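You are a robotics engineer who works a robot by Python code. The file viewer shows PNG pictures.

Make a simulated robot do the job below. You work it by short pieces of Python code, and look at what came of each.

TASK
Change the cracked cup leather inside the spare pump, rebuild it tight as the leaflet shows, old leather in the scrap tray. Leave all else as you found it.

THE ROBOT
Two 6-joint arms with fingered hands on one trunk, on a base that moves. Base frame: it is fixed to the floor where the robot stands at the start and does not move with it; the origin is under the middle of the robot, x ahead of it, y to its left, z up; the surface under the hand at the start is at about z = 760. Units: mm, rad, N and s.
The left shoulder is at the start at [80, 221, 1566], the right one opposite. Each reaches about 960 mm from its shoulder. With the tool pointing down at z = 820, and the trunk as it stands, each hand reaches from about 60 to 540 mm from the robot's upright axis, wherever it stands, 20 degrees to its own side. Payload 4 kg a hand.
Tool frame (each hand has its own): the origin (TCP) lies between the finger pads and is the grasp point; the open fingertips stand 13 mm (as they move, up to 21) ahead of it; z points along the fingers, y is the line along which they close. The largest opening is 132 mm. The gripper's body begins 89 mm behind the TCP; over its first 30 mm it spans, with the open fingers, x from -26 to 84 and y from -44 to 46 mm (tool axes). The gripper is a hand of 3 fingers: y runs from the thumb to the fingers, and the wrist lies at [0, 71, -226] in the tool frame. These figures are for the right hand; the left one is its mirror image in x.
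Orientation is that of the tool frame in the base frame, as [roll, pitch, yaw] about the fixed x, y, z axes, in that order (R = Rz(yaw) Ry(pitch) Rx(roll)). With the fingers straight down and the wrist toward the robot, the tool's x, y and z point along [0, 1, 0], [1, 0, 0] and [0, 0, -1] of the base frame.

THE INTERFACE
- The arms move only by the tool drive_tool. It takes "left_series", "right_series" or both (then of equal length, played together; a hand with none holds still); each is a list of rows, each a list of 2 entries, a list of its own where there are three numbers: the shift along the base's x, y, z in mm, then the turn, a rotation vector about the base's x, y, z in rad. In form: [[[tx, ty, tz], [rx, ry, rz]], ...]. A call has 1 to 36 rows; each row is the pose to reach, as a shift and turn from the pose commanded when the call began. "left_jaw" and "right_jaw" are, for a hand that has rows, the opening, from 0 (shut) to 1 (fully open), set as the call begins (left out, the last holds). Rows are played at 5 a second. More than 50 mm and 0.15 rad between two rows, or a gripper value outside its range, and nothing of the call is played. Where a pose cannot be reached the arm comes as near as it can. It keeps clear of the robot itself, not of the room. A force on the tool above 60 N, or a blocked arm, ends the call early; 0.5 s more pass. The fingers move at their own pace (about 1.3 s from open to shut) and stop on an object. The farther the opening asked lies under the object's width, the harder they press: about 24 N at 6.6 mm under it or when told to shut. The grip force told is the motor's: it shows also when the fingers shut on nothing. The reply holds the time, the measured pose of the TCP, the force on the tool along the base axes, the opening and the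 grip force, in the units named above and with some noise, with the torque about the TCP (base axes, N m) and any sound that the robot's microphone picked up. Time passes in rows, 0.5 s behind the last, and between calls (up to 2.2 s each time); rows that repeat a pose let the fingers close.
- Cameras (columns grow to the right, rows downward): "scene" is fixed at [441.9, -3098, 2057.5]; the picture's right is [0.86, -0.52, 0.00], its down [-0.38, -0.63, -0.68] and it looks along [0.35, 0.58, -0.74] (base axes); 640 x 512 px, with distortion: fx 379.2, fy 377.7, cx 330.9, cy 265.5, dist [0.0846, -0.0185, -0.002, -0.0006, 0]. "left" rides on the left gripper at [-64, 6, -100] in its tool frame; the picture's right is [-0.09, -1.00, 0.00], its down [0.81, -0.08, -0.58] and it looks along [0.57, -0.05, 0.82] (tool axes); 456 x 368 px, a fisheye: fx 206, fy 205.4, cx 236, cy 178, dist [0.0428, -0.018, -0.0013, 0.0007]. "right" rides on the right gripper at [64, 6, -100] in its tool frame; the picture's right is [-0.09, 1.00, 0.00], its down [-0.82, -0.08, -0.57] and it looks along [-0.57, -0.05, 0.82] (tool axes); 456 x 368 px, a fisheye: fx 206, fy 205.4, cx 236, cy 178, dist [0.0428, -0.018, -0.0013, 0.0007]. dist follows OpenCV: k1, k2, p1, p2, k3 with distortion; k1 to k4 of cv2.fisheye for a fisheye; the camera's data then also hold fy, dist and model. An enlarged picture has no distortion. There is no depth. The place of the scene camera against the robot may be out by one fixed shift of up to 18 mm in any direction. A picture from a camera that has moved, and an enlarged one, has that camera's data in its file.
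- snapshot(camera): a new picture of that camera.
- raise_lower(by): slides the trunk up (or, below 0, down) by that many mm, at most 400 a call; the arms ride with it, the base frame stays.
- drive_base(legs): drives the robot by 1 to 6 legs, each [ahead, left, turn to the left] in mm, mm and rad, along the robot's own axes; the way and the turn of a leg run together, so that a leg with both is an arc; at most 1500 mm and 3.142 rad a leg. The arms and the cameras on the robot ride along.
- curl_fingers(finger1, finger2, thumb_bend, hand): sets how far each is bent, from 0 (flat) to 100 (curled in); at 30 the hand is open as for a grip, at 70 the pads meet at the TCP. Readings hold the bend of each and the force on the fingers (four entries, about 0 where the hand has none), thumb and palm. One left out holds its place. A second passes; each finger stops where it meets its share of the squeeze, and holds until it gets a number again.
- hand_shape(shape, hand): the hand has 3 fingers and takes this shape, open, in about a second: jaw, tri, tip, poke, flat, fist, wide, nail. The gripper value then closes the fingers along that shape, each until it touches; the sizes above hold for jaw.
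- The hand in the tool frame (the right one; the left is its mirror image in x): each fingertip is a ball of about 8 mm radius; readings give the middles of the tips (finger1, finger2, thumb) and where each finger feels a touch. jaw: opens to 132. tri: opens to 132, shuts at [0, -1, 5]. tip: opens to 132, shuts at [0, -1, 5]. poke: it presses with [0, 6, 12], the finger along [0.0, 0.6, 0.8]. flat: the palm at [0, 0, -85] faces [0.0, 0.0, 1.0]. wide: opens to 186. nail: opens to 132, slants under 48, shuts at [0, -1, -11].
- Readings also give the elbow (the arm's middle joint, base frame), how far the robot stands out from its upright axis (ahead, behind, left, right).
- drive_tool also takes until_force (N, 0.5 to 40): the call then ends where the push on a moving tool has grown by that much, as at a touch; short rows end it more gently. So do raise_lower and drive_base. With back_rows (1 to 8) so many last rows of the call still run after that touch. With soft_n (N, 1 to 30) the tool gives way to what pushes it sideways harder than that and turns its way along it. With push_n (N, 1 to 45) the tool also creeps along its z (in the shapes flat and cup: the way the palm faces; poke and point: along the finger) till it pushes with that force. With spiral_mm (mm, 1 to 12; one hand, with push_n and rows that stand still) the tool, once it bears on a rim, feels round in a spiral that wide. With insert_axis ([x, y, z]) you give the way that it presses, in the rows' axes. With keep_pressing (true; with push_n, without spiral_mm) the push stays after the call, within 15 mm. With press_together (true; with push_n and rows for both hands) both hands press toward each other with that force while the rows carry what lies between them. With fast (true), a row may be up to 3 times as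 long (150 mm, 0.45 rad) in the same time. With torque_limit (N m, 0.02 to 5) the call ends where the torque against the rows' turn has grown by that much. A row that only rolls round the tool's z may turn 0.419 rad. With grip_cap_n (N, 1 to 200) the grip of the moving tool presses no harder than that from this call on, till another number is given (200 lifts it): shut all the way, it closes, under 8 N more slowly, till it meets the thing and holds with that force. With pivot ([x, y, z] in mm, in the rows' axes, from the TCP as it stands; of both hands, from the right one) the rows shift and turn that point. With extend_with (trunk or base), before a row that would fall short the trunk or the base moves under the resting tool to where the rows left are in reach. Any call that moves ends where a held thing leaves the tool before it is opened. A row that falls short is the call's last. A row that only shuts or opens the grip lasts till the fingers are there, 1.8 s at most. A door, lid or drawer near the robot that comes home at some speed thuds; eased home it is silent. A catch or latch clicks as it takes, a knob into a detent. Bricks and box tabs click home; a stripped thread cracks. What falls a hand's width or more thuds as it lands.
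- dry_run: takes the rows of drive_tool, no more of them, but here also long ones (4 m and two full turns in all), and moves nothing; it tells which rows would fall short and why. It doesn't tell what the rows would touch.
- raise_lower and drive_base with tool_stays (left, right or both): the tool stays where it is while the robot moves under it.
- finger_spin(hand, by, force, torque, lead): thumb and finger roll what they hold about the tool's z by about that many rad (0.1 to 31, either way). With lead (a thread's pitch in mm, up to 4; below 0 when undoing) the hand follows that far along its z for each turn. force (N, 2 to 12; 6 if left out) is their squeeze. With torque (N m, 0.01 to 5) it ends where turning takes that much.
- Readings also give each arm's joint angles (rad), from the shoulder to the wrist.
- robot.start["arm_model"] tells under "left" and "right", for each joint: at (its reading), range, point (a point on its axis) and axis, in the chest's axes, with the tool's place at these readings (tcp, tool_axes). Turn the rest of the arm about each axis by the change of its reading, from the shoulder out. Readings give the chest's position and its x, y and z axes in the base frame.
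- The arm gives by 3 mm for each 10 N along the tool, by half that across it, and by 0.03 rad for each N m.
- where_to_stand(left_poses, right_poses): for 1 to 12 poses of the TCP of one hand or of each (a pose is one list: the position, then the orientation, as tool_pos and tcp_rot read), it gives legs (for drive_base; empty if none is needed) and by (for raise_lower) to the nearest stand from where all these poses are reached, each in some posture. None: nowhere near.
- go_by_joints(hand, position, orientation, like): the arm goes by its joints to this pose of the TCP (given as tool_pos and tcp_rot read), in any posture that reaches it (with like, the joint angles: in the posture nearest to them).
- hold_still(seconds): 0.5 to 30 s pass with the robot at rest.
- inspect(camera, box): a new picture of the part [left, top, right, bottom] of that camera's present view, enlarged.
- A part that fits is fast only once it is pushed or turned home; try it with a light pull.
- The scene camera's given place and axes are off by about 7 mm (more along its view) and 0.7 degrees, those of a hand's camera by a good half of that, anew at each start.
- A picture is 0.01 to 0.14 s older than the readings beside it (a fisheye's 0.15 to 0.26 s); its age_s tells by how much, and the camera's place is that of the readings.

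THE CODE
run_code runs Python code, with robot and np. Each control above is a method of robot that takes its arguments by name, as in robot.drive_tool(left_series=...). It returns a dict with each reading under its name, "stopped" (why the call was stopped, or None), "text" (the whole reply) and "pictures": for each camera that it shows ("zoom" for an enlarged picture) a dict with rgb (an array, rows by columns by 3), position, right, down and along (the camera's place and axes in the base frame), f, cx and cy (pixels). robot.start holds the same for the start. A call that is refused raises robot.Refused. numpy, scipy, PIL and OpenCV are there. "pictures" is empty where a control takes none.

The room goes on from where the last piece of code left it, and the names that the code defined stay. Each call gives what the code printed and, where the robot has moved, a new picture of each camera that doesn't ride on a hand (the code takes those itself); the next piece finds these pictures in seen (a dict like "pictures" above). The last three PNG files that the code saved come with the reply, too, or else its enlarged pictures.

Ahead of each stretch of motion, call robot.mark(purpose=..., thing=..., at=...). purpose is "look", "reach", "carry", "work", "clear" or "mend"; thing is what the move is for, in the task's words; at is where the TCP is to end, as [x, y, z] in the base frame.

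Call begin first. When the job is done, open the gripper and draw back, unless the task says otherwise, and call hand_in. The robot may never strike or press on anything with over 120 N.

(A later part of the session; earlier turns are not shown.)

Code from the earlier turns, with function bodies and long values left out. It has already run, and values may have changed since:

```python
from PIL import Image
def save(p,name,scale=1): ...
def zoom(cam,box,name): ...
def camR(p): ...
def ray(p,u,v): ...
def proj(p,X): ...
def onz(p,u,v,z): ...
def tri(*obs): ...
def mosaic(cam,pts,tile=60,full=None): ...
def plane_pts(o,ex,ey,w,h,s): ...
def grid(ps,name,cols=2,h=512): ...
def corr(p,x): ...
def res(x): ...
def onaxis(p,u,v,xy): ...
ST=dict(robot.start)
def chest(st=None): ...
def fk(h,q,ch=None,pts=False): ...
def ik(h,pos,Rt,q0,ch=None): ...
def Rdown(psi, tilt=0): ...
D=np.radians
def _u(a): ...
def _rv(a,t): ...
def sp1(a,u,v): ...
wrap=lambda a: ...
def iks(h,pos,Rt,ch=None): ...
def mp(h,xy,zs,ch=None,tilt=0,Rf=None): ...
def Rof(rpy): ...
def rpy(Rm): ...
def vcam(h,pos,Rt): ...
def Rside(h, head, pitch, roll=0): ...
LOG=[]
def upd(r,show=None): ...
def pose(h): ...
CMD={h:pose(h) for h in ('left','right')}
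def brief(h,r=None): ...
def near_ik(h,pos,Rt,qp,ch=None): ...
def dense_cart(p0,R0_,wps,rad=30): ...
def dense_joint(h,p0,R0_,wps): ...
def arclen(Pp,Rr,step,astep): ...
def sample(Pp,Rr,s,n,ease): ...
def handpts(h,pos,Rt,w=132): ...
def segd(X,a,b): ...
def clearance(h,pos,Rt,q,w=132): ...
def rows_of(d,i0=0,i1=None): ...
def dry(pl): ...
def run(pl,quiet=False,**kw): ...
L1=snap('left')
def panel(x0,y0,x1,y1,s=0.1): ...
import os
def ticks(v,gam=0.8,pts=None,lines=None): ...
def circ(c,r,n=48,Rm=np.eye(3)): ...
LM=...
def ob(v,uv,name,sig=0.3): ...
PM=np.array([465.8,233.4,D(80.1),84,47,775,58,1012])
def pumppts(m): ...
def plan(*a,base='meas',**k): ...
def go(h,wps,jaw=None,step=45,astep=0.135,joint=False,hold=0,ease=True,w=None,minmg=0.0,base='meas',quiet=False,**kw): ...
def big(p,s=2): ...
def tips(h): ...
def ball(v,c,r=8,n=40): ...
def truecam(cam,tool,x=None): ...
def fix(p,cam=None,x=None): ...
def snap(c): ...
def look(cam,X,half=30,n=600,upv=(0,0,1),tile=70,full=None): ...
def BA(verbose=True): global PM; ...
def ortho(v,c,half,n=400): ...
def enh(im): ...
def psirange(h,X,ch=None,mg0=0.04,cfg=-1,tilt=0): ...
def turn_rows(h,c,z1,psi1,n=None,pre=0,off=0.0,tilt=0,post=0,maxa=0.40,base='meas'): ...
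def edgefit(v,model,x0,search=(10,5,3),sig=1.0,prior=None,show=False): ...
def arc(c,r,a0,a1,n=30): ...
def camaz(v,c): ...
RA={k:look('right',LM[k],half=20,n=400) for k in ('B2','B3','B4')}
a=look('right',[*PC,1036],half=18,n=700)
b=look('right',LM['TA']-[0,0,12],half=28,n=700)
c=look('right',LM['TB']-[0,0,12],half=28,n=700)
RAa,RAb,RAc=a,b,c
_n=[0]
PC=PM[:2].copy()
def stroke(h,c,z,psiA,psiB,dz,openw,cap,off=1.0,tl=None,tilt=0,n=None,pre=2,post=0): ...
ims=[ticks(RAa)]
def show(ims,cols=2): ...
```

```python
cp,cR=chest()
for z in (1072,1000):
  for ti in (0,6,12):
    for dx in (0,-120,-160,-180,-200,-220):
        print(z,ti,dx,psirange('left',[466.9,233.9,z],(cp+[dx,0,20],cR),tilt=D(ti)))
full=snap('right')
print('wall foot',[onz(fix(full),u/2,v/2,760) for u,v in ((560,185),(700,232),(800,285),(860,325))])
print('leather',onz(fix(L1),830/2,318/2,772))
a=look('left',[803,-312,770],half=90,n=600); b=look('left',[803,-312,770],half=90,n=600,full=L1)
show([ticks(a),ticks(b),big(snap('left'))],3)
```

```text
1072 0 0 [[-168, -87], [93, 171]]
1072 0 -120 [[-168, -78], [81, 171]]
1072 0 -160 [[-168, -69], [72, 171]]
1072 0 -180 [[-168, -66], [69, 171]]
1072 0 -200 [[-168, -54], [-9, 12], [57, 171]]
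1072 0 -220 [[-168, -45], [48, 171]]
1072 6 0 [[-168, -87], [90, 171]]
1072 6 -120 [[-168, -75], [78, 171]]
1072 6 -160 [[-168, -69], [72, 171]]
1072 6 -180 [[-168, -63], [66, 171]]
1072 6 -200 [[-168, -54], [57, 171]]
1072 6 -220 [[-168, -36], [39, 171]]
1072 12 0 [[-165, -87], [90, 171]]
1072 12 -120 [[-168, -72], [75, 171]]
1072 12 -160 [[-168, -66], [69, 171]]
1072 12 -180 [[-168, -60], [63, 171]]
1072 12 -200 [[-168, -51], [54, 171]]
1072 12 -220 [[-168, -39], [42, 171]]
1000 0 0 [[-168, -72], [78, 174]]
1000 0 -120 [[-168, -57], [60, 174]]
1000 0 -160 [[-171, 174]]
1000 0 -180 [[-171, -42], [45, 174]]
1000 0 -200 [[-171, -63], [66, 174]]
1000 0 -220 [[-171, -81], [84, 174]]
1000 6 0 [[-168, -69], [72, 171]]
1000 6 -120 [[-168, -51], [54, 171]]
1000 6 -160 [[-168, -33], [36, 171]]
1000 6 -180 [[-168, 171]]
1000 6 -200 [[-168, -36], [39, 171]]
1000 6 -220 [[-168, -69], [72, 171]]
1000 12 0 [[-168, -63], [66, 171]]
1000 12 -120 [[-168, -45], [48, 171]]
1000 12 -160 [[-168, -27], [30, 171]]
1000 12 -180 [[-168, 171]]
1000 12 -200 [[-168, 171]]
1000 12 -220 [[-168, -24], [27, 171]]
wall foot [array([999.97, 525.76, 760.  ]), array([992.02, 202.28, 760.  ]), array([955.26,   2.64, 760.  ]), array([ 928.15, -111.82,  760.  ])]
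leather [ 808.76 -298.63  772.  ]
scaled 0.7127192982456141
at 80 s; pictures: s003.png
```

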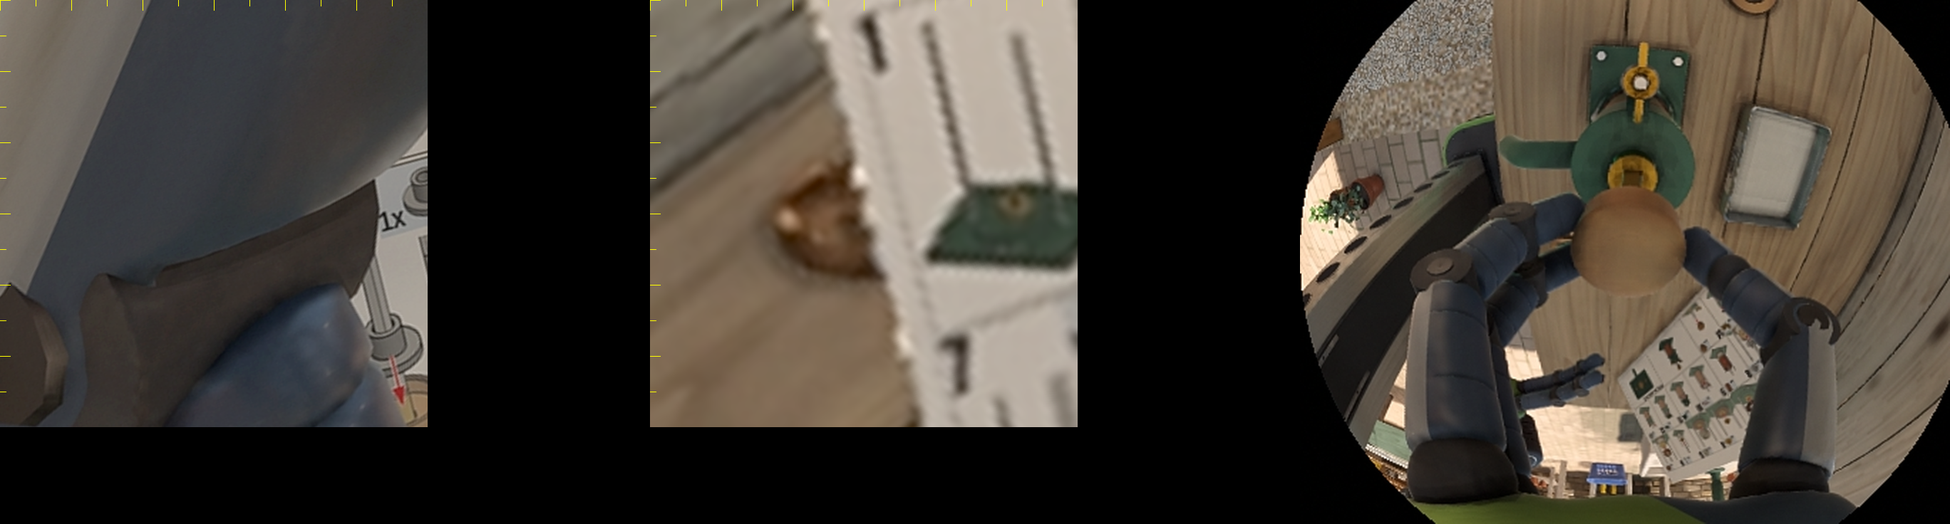

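```python
def rest_cmd(h):
    p,Rt=pose(h); F=np.array(ST.get(h+'_contact_force')); z=Rt[:,2]
    CMD[h]=(p-(0.15*F+0.15*z*(z@F)),Rt)
def stroke(h,c,z,psiA,psiB,dz,openw,cap,off=1.0,tl=None,tilt=0,n=None,pre=2,post=0):
    r=run(turn_rows(h,c,z,psiA,off=off,tilt=tilt,base='cmd'),quiet=True,**{h+'_jaw':openw/132})
    assert not r['stopped'],r['stopped']
    pa=pose(h)[0]
    kw={} if tl is None else dict(torque_limit=tl)
    r=run(turn_rows(h,c,z+dz,psiB,off=off,pre=pre,tilt=tilt,n=n,post=post,base='cmd'),quiet=True,grip_cap_n=cap,**{h+'_jaw':0.0},**kw)
    p,Rt=pose(h); print('t',ST['t'],pa,p,'psi %.1f'%np.degrees(np.arctan2(Rt[1,1],Rt[0,1])),'F',ST[h+'_contact_force'],'T',ST[h+'_torque'],'w',ST[h+'_grip_width'],ST[h+'_gripper_force'],r['stopped'],[l for l in r['text'].split('\n') if 'sound' in l or 'heard' in l])
    return r
rest_cmd('left'); CMD['left']=(CMD['left'][0]-[1,0,0],CMD['left'][1]); print(CMD['left'][0])
ims=[]; KT=471
for i in range(4):
    stroke('left',PC,1071+0.26*i,D(96),D(170),0.9,46,12,pre=2); KT+=74
    ims.append(ticks(look('right',[466.37,233.47,1038],half=18,n=480)))
show(ims,4)
```

```text
[ 467.32  232.78 1070.43]
t 84.3 [ 467.   233.5 1072.2] [ 469.6  234.5 1072.2] psi 170.0 F [-0.8, 1.6, 0.5] T [0.0, 0.11, -0.06] w 36.3 11.8 None []
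t 88.4 [ 467.   232.1 1073.1] [ 468.1  234.7 1074. ] psi 169.9 F [-1.3, 1.5, 0.0] T [0.02, 0.06, -0.02] w 36.0 11.5 None []
t 92.1 [ 467.   233.  1072.7] [ 468.6  234.6 1072.4] psi 169.8 F [-1.2, 2.1, 0.2] T [0.01, 0.0, -0.04] w 36.0 11.8 None []
t 96.2 [ 467.5  233.2 1072.9] [ 468.7  235.1 1073.4] psi 170.0 F [-3.1, 0.5, -3.7] T [0.03, 0.1, 0.01] w 36.1 11.8 None []
at 96 s; pictures: scene, s004.png
```

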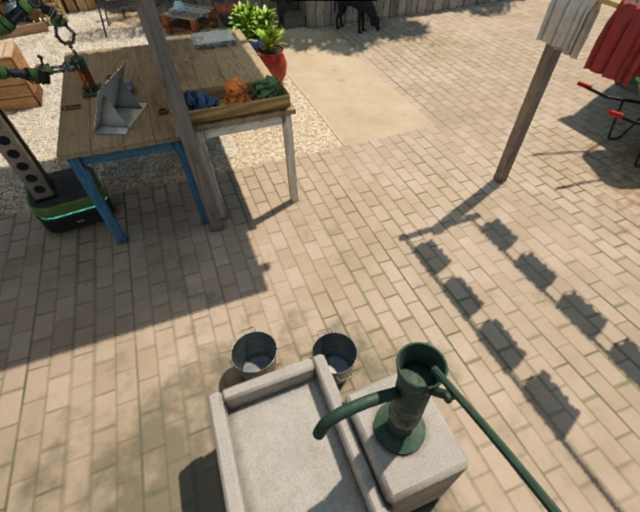

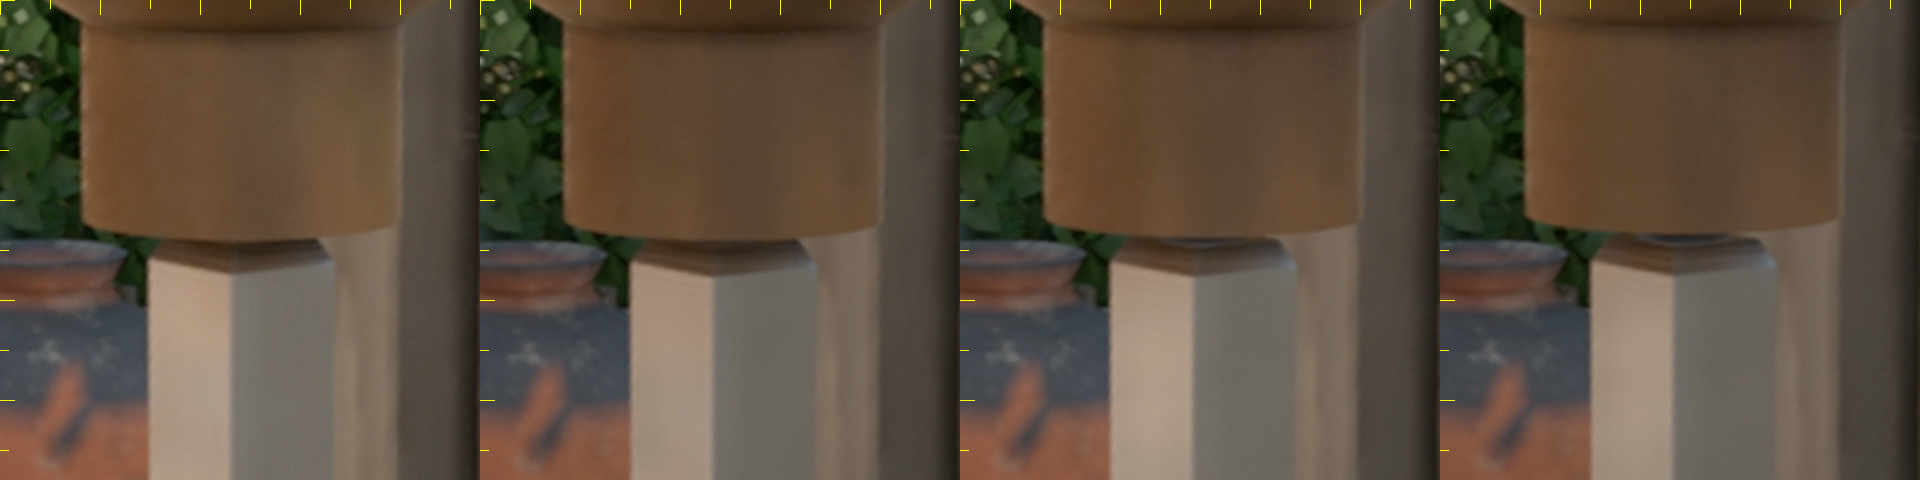

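```python
TIPK=np.array([0,1.2,5.6])   # ball centre of the poke finger, tool frame
Rp=Rdown(D(140),D(-36.87))
print(iks('left',np.array([*PC,1095])-Rp@TIPK,Rp))
robot.mark(purpose='work',thing='pump knob: spin off with a fingertip',at=[PC[0]-8,PC[1]+7,1090])
r=go('left',[([*PC,1075],Rdown(D(168)),10),([*PC,1100],Rdown(D(160),D(-4)),15),(np.array([PC[0]-8,PC[1]+7,1122])-Rp@TIPK,Rp)],jaw=0.5,base='cmd',step=25)
r=upd(robot.hand_shape(shape='poke',hand='left')); brief('left',r); print(ST['left_fingertips'],tips('left'))
a=look('right',[PC[0]-20,PC[1]+20,1100],half=100,n=700,tile=90)
show([ticks(a,lines=[ball(a,t) for t in tips('left')]),big(snap('left'))])
```

```text
[(array([ 0.52, -0.27,  0.  ,  2.08, -1.89,  1.29, -1.24]), 0.4875204833443614), (array([ 0.52, -0.27,  0.  ,  2.08,  1.25, -1.29,  1.9 ]), 0.4875204833443614)]
left rows 8 min margin 0.17@0 max dq 0.18 q [ 0.56 -0.27  0.    2.15  1.25 -1.35  1.96] {'rod': 13}
left t 98.2 pos [ 457.6  244.5 1127.9] rpy [-143.4    0.2 -130.1] F [0.0, -0.5, 0.5] T [-0.04, 0.03, 0.0] w 65.7 gf 0.1 ff [0.0, 0.1, 0.0, 0.0, 0.0, 0.1] | stopped: None
   ["left joints allow a turn about the tool's z of: [1.047, -0.873]"]
left t 99.8 pos [ 457.6  244.6 1127.7] rpy [-143.5    0.1 -130.1] F [0.2, 0.1, 0.6] T [0.01, 0.01, -0.01] w 0.0 gf 0.1 ff [0.1, 0.0, 0.0, 0.0, 0.0, 0.1] | stopped: None
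[[-12.5, 12.0, -20.3], [12.9, 11.8, -19.4], [0.1, 25.1, -12.1]] [[ 449.04  268.14 1136.92]
 [ 433.2   248.27 1136.26]
 [ 436.61  262.17 1122.51]]
at 100 s; pictures: scene, s005.png
```

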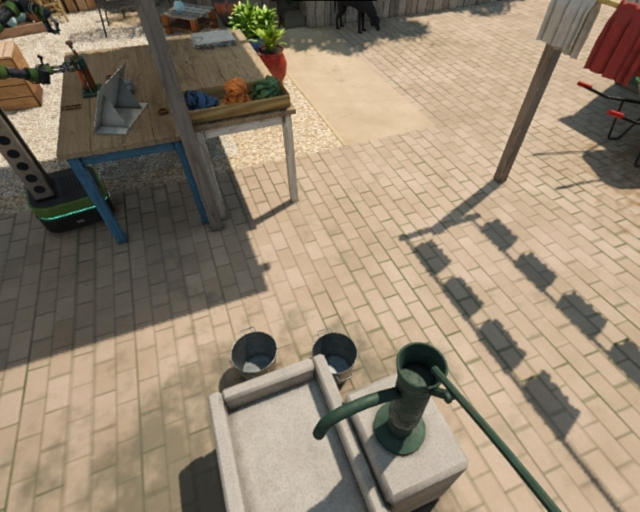

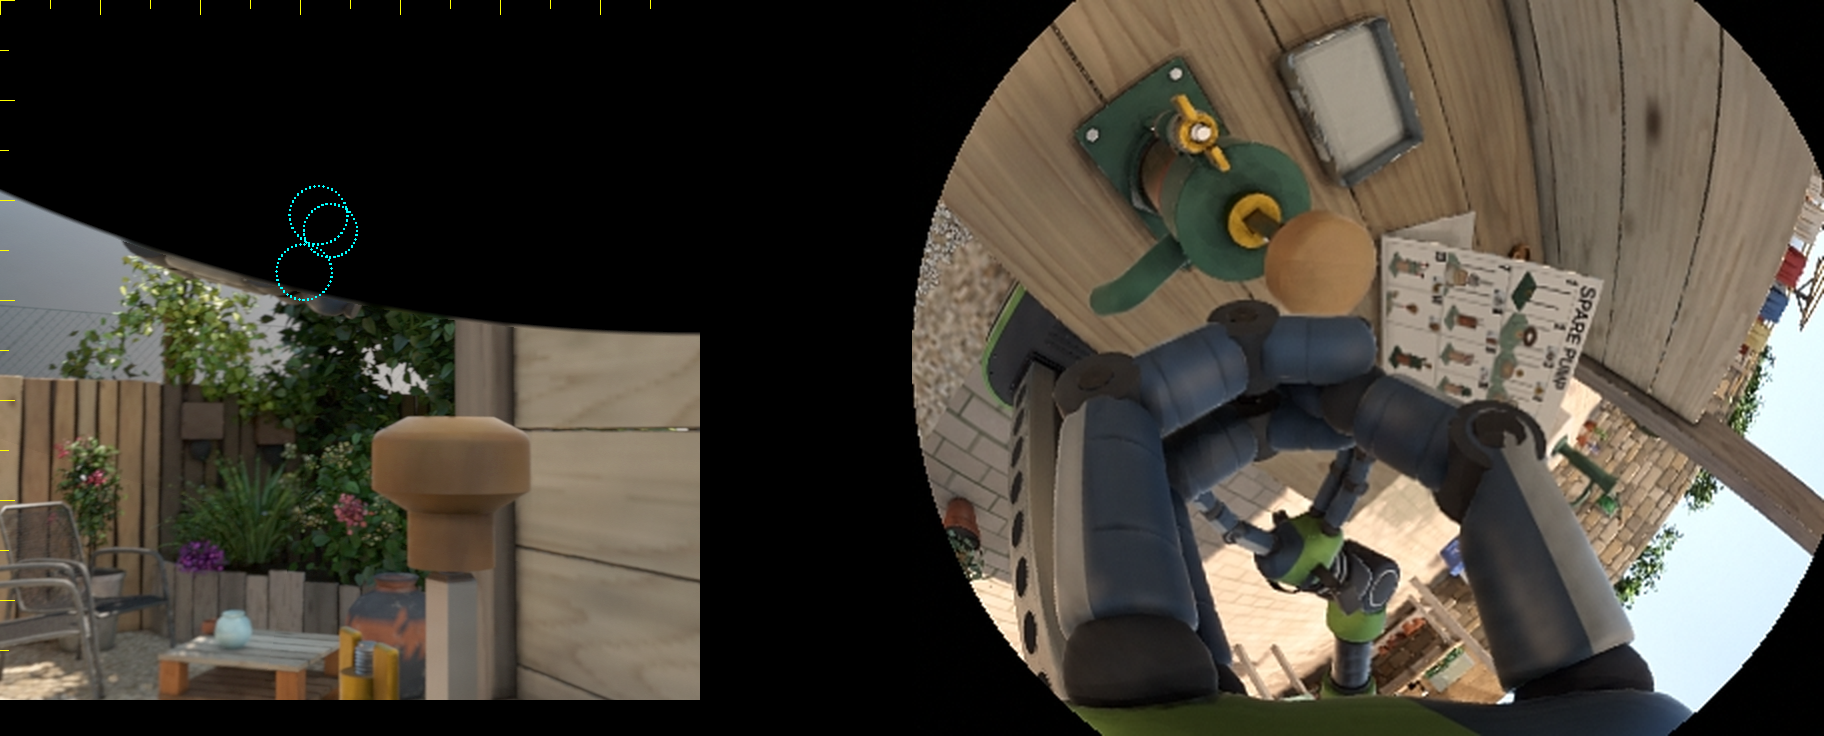

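```python
print(LOG[-1])
print(robot.dry_run(left_series=[[[0,0,0],[0,0,0]]])['text'])
p_,Rt=pose('left')
a=look('left',p_+Rt@[0,10,-10],half=55,n=700,upv=-Rt[:,0],tile=110)
sc=zoom('scene',[40,5,100,55],'x.png'); os.remove('x.png')
show([ticks(a,lines=[ball(a,t) for t in tips('left')],pts=[p_]),sc['rgb']])
```

```text
t: 99.8
left_tool_pos: [457.6, 244.6, 1127.7]
left_tcp_rot: [-2.505, 0.002, -2.271]
left_contact_force: [0.2, 0.1, 0.6]
left_torque: [0.01, 0.01, -0.01]
left_grip_width: 0.0
left_gripper_force: 0.1
left_shape: poke
left_bend: [75.0, 75.0, 72.0]
left_finger forces: [0.1, 0.0, 0.0, 0.0, 0.0, 0.1]
left_fingertips: [[-12.5, 12.0, -20.3], [12.9, 11.8, -19.4], [0.1, 25.1, -12.1]]
left_joint angles: [0.564, -0.274, 0.0, 2.169, 1.243, -1.363, 1.963]
left_elbow: [23.4, 185.7, 1196.8]
right_tool_pos: [349.9, 84.9, 999.0]
right_tcp_rot: [-3.105, -1.428, 0.797]
right_contact_force: [-0.1, 0.6, 0.6]
right_torque: [0.0, 0.01, 0.0]
right_grip_width: 132.1
right_gripper_force: 0.1
right_shape: jaw
right_bend: [30.0, 30.0, 30.0]
right_finger forces: [0.1, 0.1, 0.1, 0.0, 0.1, 0.0]
right_fingertips: [[12.1, 74.1, 5.4], [-12.2, 73.8, 5.0], [-0.4, -74.8, 4.2]]
right_joint angles: [-0.496, -0.377, 0.0, 1.532, 1.695, -1.044, -0.325]
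right_elbow: [-9.2, -271.1, 1201.4]
trunk travel left (down, up): [-818.0, 22.0]
robot x, y, heading: [1.1, -2.3, -0.001]
stands out: [471.0, 290.0, 432.0, 343.0]
chest position: [0.9, 1.1, 1565.1]
chest axes: [[1.0, 0.0, -0.0007], [0.0, 1.0, -0.0002], [0.0007, 0.0002, 1.0]]
every row is in reach
left fingertips at the last pose, as now bent (base frame): [[448.0, 266.0, 1138.0], [433.0, 247.0, 1137.0], [436.0, 260.0, 1123.0]]
at 100 s; pictures: scene, s006.png
```

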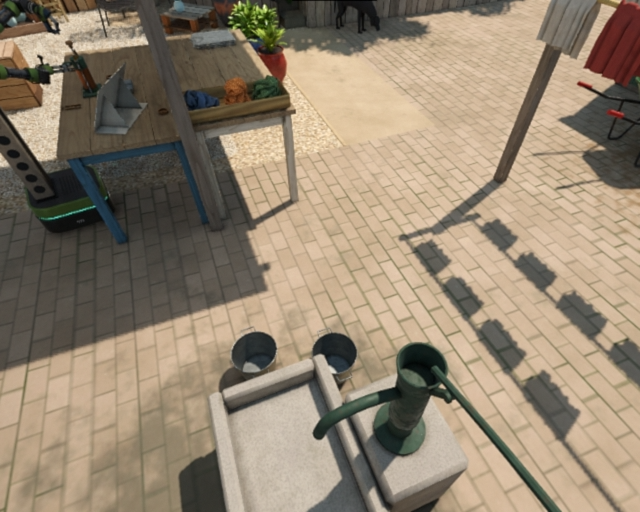

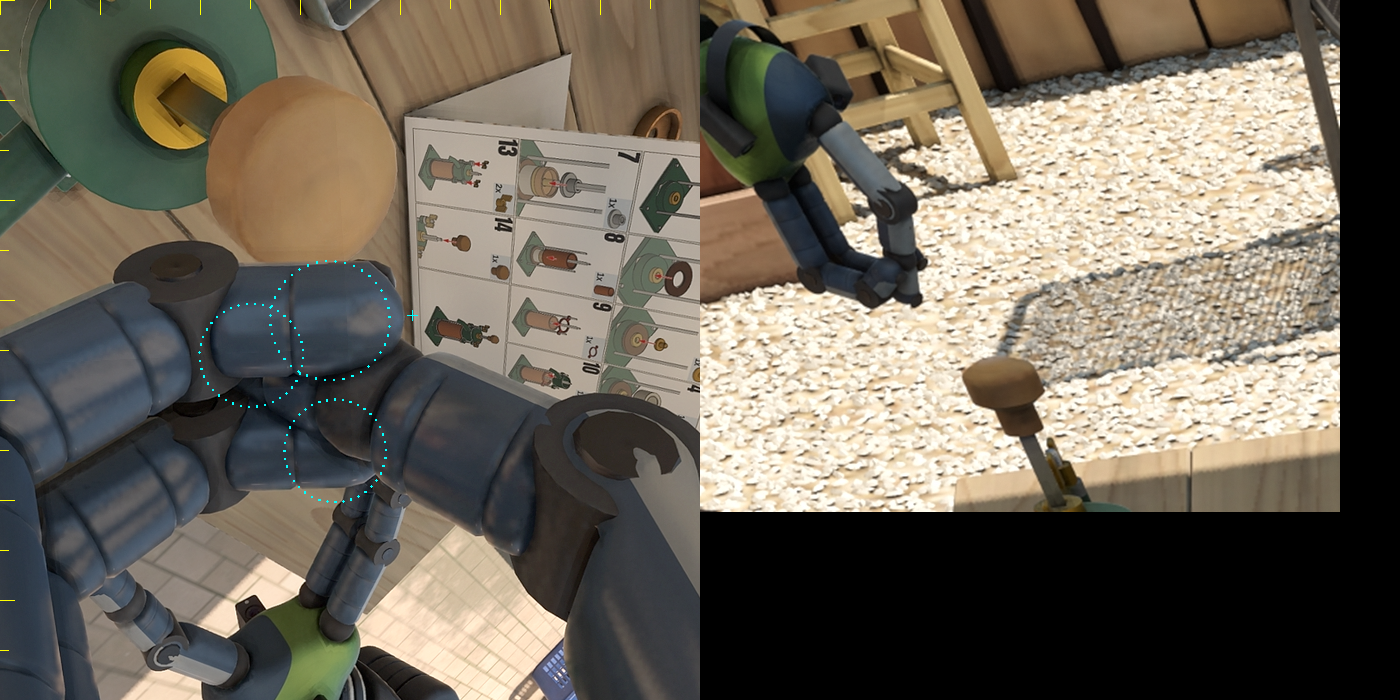

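```python
r=upd(robot.hand_shape(shape='jaw',hand='left')); print(ST['left_fingertips'])
Rk=Rdown(D(130)); RHO=10.0; TH=np.array([0,-58,5.])
a0=D(130)
tgt=np.array([PC[0]+RHO*np.cos(a0),PC[1]+RHO*np.sin(a0),1079+8+7])
rest_cmd('left')
r=go('left',[(tgt-Rk@TH+[0,0,12],Rdown(D(132),D(-5)),12),(tgt-Rk@TH,Rk)],jaw=0.76,base='cmd',step=25,hold=1)
print(ST['left_fingertips'],tips('left'))
a=look('right',[*PC,1075],half=45,n=700); KG0=look('right',[466.37,233.47,1038],half=18,n=480)
show([ticks(a,lines=[ball(a,t) for t in tips('left')]+[circ([*PC,1079],12.5)]),big(snap('left'))])
```

```text
[[-12.7, 68.2, 6.8], [11.4, 71.9, 5.7], [0.2, -68.0, 7.4]]
left rows 8 min margin 0.23@6 max dq 0.10 q [ 0.38 -0.08  0.    2.16  0.67 -1.77  2.14] {'rod': 8}
left t 102.8 pos [ 423.4  282.8 1099.1] rpy [-179.8   -0.1 -140. ] F [0.2, -0.1, 1.2] T [-0.02, 0.01, 0.0] w 100.0 gf 0.1 ff [0.0, 0.1, 0.0, 0.1, 0.0, 0.0] | stopped: None
   ["left joints allow a turn about the tool's z of: [0.349, -0.873]"]
[[-12.3, 58.7, 4.9], [11.5, 58.1, 3.8], [-0.6, -59.0, 4.2]] [[ 395.07  335.64 1093.98]
 [ 377.23  319.88 1095.1 ]
 [ 461.81  237.99 1095.11]]
at 103 s; pictures: scene, s007.png
```

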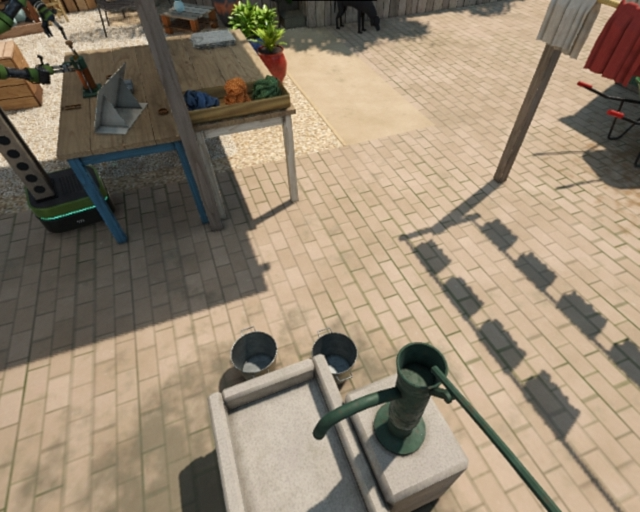

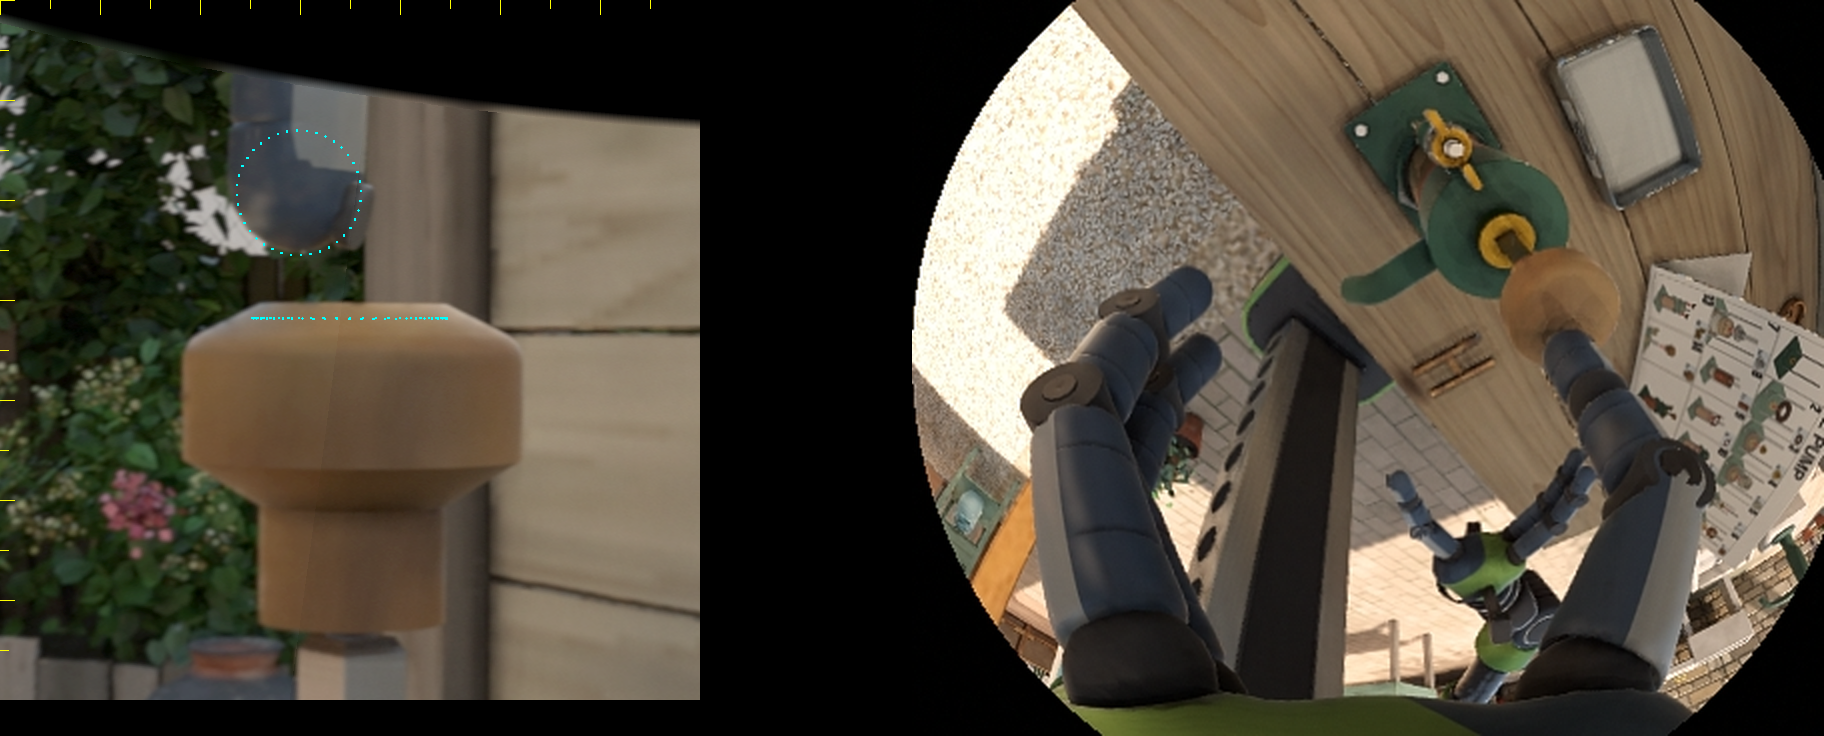

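```python
def orbit(h,c,rho,turns,per=10,z0=None,rise=1.25,lead_in=0,a0=None,tip=2,base='meas',rho_in=None):
    """rows circling fingertip `tip` round the vertical through c; turns>0 = anticlockwise from above"""
    p0,R0_=pose(h) if base=='meas' else CMD[h]; t0=p0+R0_@np.array(ST[h+'_fingertips'][tip] if base=='meas' else THUMB[h])
    if a0 is None: a0=np.arctan2(t0[1]-c[1],t0[0]-c[0])
    z0=t0[2] if z0 is None else z0; n=int(round(abs(turns)*per)); P_=[]
    for i in range(lead_in): P_.append(np.array([c[0]+(rho_in or rho)*np.cos(a0),c[1]+(rho_in or rho)*np.sin(a0),z0]))
    for i in range(1,n+1):
        u=turns*i/n; a=a0+2*np.pi*u; P_.append(np.array([c[0]+rho*np.cos(a),c[1]+rho*np.sin(a),z0+rise*u]))
    if P_ and n>2 and rho_in: P_[-1][:2]=np.array(c[:2])+(P_[-1][:2]-c[:2])*rho_in/rho
    return {h:dict(P=[p0+x-t0 for x in P_],R=[R0_]*len(P_),p0=p0,R0=R0_)}
pl=orbit('left',PC,11.0,2,per=11,z0=1089.5,lead_in=4,rho_in=10)
r=run(pl,push_n=8); print(tips('left')[2],[l for l in r['text'].split('\n') if 'mean' in l])
KG1=look('right',[466.37,233.47,1038],half=18,n=480); a=look('right',[*PC,1070],half=36,n=480)
show([ticks(KG0),ticks(KG1),ticks(a)],3)
```

```text
left t 108.6 pos [ 421.7  284.5 1091. ] rpy [-178.7    0.4 -139.6] F [3.3, -0.5, 8.1] T [-0.48, -0.39, 0.18] w 101.4 gf 0.1 ff [0.0, 0.1, 0.1, 0.0, 8.7, 0.1] | stopped: None
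   ["left joints allow a turn about the tool's z of: [0.349, -0.873]"]
[ 461.25  236.93 1088.99] []
at 109 s; pictures: scene, s008.png
```

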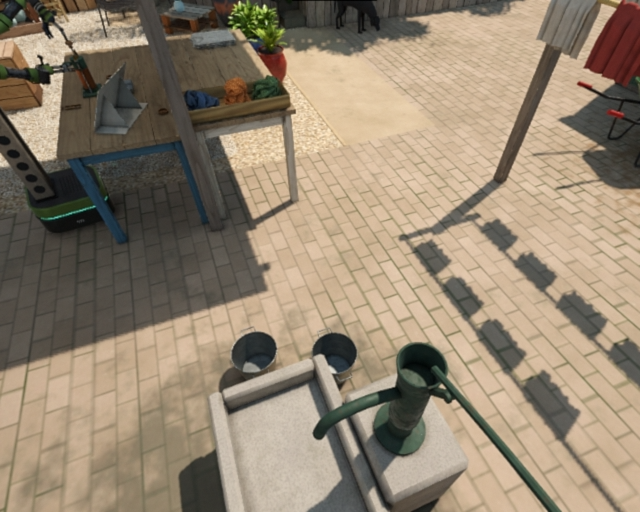

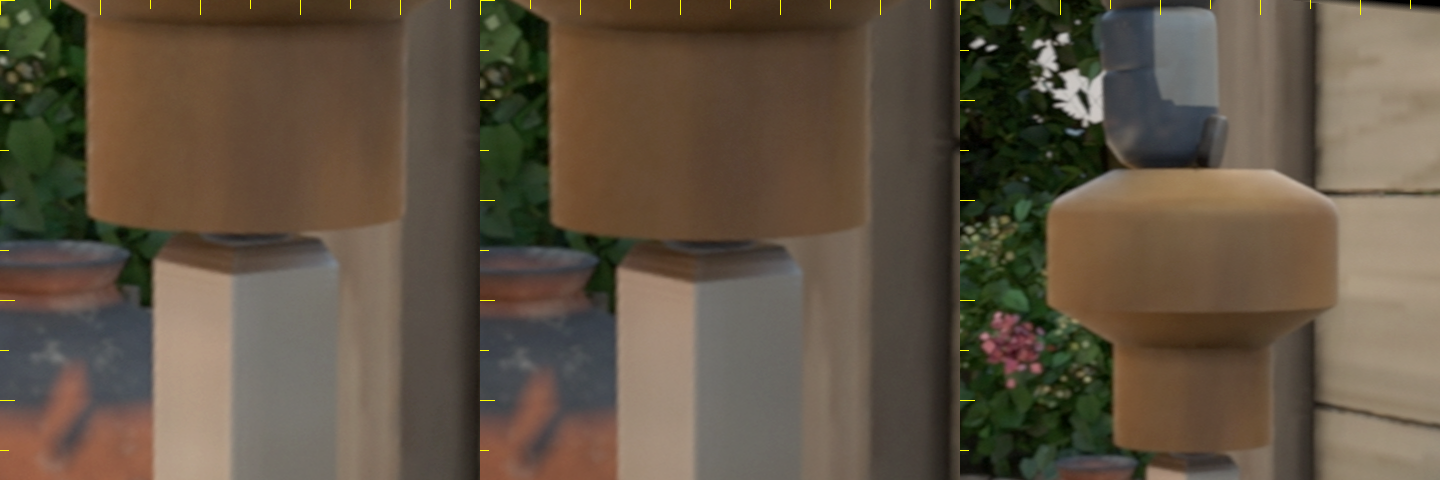

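```python
def tippath(h,pts,tip=2,tipT=None,base='cmd'):
    p0,R0_=CMD[h] if base=='cmd' else pose(h); t0=p0+R0_@np.array(tipT)
    return {h:dict(P=[p0+np.array(x)-t0 for x in pts],R=[R0_]*len(pts),p0=p0,R0=R0_)}
def pol(c,r,a,z): return np.array([c[0]+r*np.cos(a),c[1]+r*np.sin(a),z])
THL=np.array([-0.6,-59,4.2])
r=go('left',[(pose('left')[0]+[0,0,5],pose('left')[1],3),(pose('left')[0]+[-18,21,5],pose('left')[1],8),(pose('left')[0]+[-19,23,-19],pose('left')[1])],step=14); print(ST['left_fingertips'],tips('left')[2])
rest_cmd('left'); CMD['left']=pose('left'); THL=np.array(ST['left_fingertips'][2]); t0=tips('left')[2]
a0=np.arctan2(t0[1]-PC[1],t0[0]-PC[0]); per=16; n=24
pts=[pol(PC,25.5 if i>1 else 29,a0+2*np.pi*i/per,1067.5+1.7*i/per) for i in range(1,n+1)]
r=run(tippath('left',pts,tipT=THL)); t=tips('left')[2]; print(t,np.hypot(*(t[:2]-PC)))
KG2=look('right',[466.37,233.47,1038],half=18,n=480); a=look('right',[*PC,1065],half=45,n=480)
show([ticks(KG1),ticks(KG2),ticks(a)],3)
```

```text
left rows 6 min margin 0.22@2 max dq 0.03 q [ 0.48 -0.14  0.    2.14  0.71 -1.74  2.01] {'rod': 7, 'rodB': 54}
left t 110.4 pos [ 402.4  308.  1068.7] rpy [-179.8    0.2 -139.9] F [0.5, 0.4, 0.6] T [-0.02, -0.03, 0.0] w 100.7 gf 0.1 ff [0.0, 0.0, 0.0, 0.1, 0.0, 0.0] | stopped: None
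   ["left joints allow a turn about the tool's z of: [0.349, -0.873]"]
[[-12.3, 58.7, 4.9], [11.5, 58.1, 3.8], [-0.4, -59.2, 4.1]] [ 440.84  262.96 1064.81]
left t 115.7 pos [ 443.   258.3 1073.3] rpy [-179.7    0.2 -140. ] F [0.9, -2.8, 0.4] T [-0.04, -0.04, -0.06] w 101.3 gf 0.0 ff [0.0, 0.1, 0.1, 0.1, 2.9, 0.1] | stopped: None
   ["left joints allow a turn about the tool's z of: [0.524, -0.873]"]
[ 482.85  210.78 1070.35] 28.104881753791418
at 116 s; pictures: scene, s009.png
```

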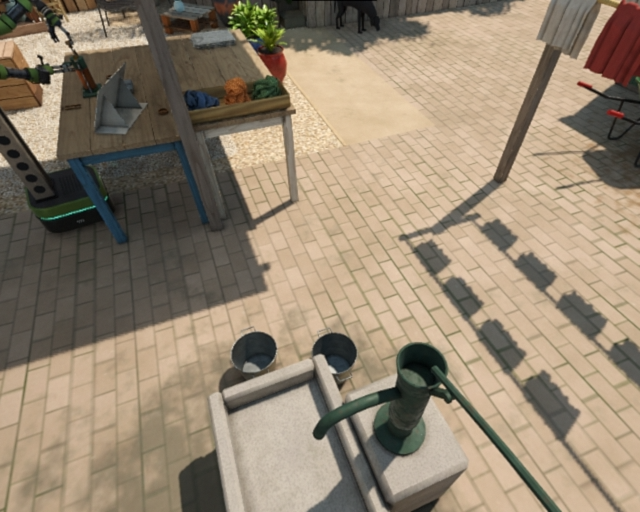

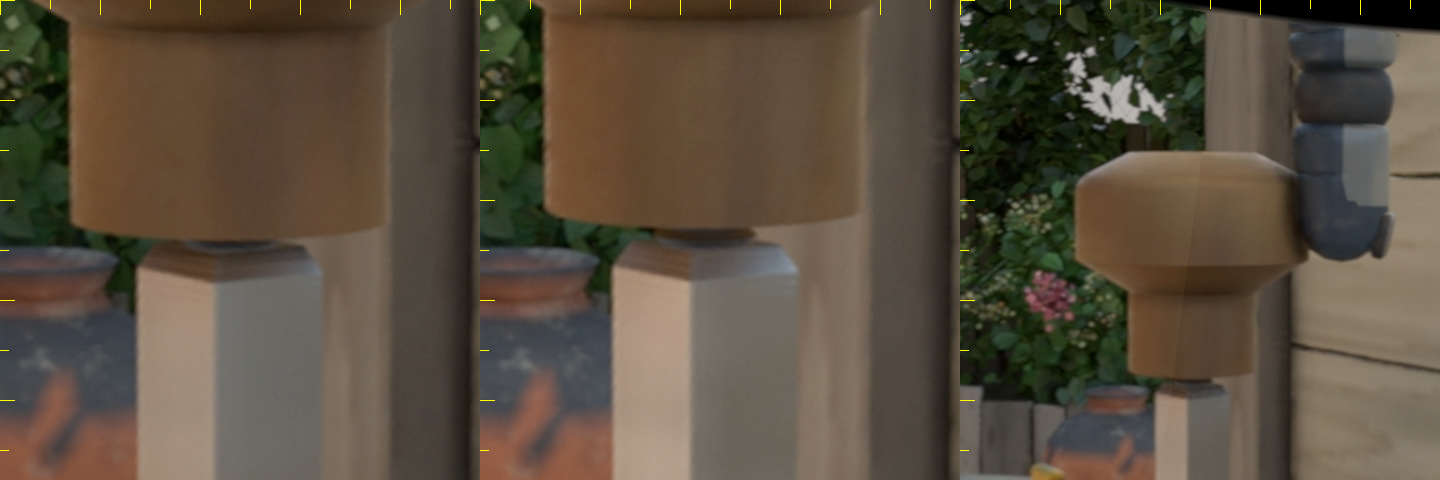

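```python
aK=a0+2*np.pi*24/16; zK=1070.5
def roll_knob(n,rho,per=16,sgn=1,dz=1.5):
    global aK,zK
    pts=[pol(PC,rho,aK+sgn*2*np.pi*i/per,zK+sgn*dz*i/per) for i in range(1,n+1)]
    r=run(tippath('left',pts,tipT=THL)); aK+=sgn*2*np.pi*n/per; zK+=sgn*dz*n/per
    t=tips('left')[2]; print(t,np.hypot(*(t[:2]-PC))); return r
roll_knob(36,22)
KG3=look('right',[466.37,233.47,1038],half=18,n=480); a=look('right',[*PC,1065],half=45,n=480)
show([ticks(KG2),ticks(KG3),ticks(a)],3)
```

```text
left t 123.6 pos [ 443.5  296.3 1077.9] rpy [-179.5    0.5 -139.3] F [1.5, 2.2, 0.8] T [-0.07, -0.07, 0.1] w 94.7 gf 0.1 ff [0.0, 0.0, 0.0, 0.1, 2.5, 0.1] | stopped: None
   ["left joints allow a turn about the tool's z of: [0.349, -0.873]"]
[ 476.04  259.33 1072.73] 27.037843602499766
at 125 s; pictures: scene, s010.png
```

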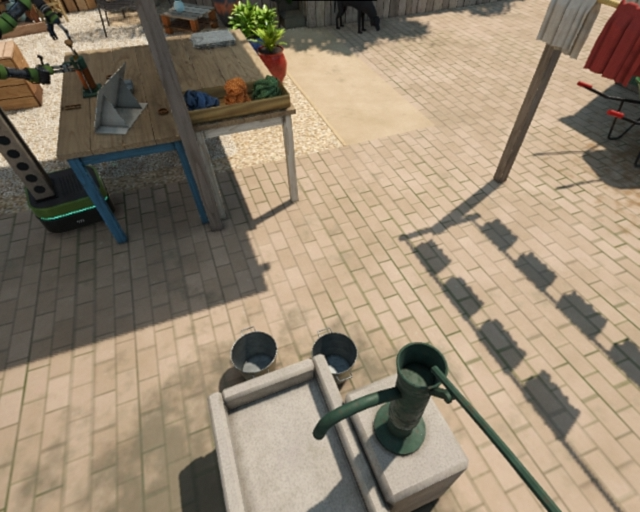

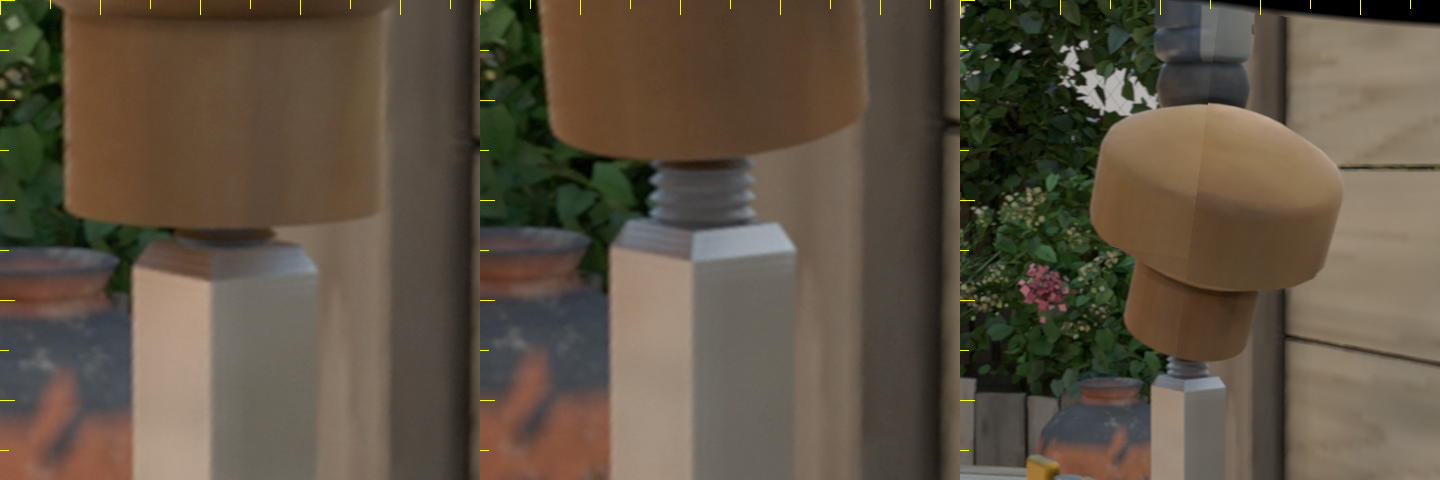

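```python
print(LOG[-1][-300:])
a=look('right',[*PC,1060],half=36,n=640); b=look('left',[*PC,1065],half=45,n=640,upv=(0,0,1)); sc=zoom('scene',[56,30,86,54],'x.png'); os.remove('x.png')
KTa,KTb=a,b
show([ticks(a,pts=[[*PC,z] for z in (1030,1040,1050,1060)]),ticks(b,pts=[[*PC,z] for z in (1030,1040,1050,1060)]),sc['rgb']],3)
```

```text
allow a turn about the tool's z of: [0.349, -0.873]
trunk travel left (down, up): [-818.0, 22.0]
robot x, y, heading: [0.9, -2.1, -0.001]
stands out: [512.0, 290.0, 412.0, 342.0]
chest position: [-0.2, 2.0, 1566.4]
chest axes: [[1.0, 0.0005, -0.0004], [-0.0005, 1.0, -0.0007], [0.0004, 0.0007, 1.0]]
at 125 s; pictures: s011.png
```

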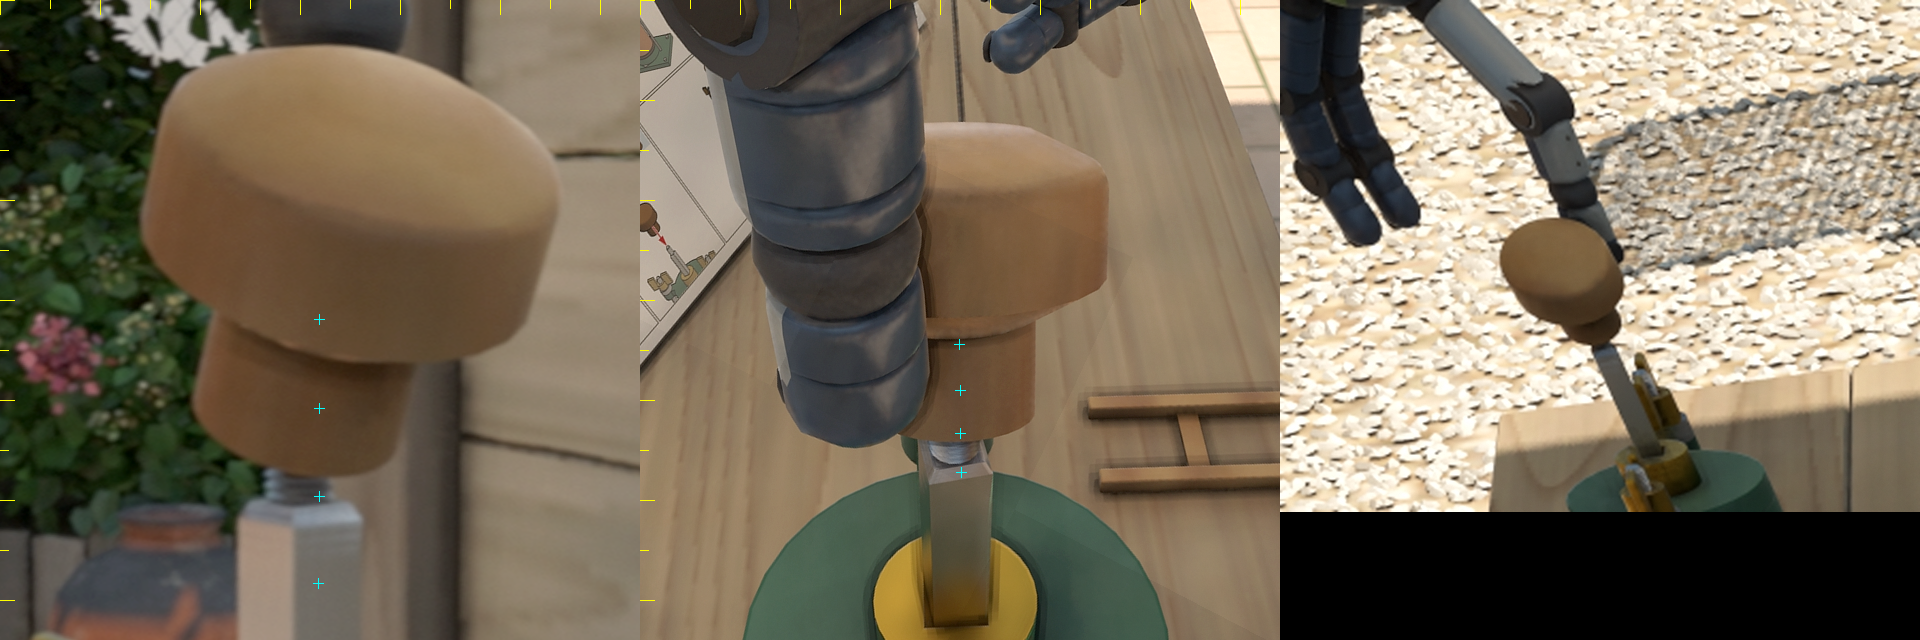

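```python
robot.mark(purpose='mend',thing='pump knob leaning on its stub',at=list(pose('left')[0]+[3,9,0]))
pts=[pol(PC,rr,D(72),zK) for rr in (24,26,28,30,33,36)]
r=run(tippath('left',pts,tipT=THL))
a=look('right',[*PC,1060],half=36,n=640); b=look('left',[*PC,1065],half=45,n=640,upv=(0,0,1)); c=look('right',LM['TA'],half=20,n=640)
KTa,KTb=a,b
show([ticks(a,pts=[[*PC,z] for z in (1030,1040,1050,1060)]),ticks(b,pts=[[*PC,z] for z in (1030,1040,1050,1060)]),ticks(c,pts=[LM['TA']])],3); brief('right')
```

```text
left t 126.8 pos [ 437.   312.9 1076.1] rpy [-179.8    0.2 -139.8] F [-0.2, 0.5, 0.4] T [0.05, 0.01, -0.01] w 98.9 gf 0.0 ff [0.0, 0.0, 0.1, 0.0, 0.1, 0.1] | stopped: None
   ["left joints allow a turn about the tool's z of: [0.349, -0.873]"]
right t 126.8 pos [350.6  85.  998.2] rpy [-177.9  -81.8   45.7] F [-0.4, -0.4, -0.1] T [0.01, 0.01, 0.01] w 132.1 gf 0.2 ff [0.1, 0.0, 0.1, 0.1, 0.0, 0.1] | stopped: None
at 127 s; pictures: scene, s012.png
```

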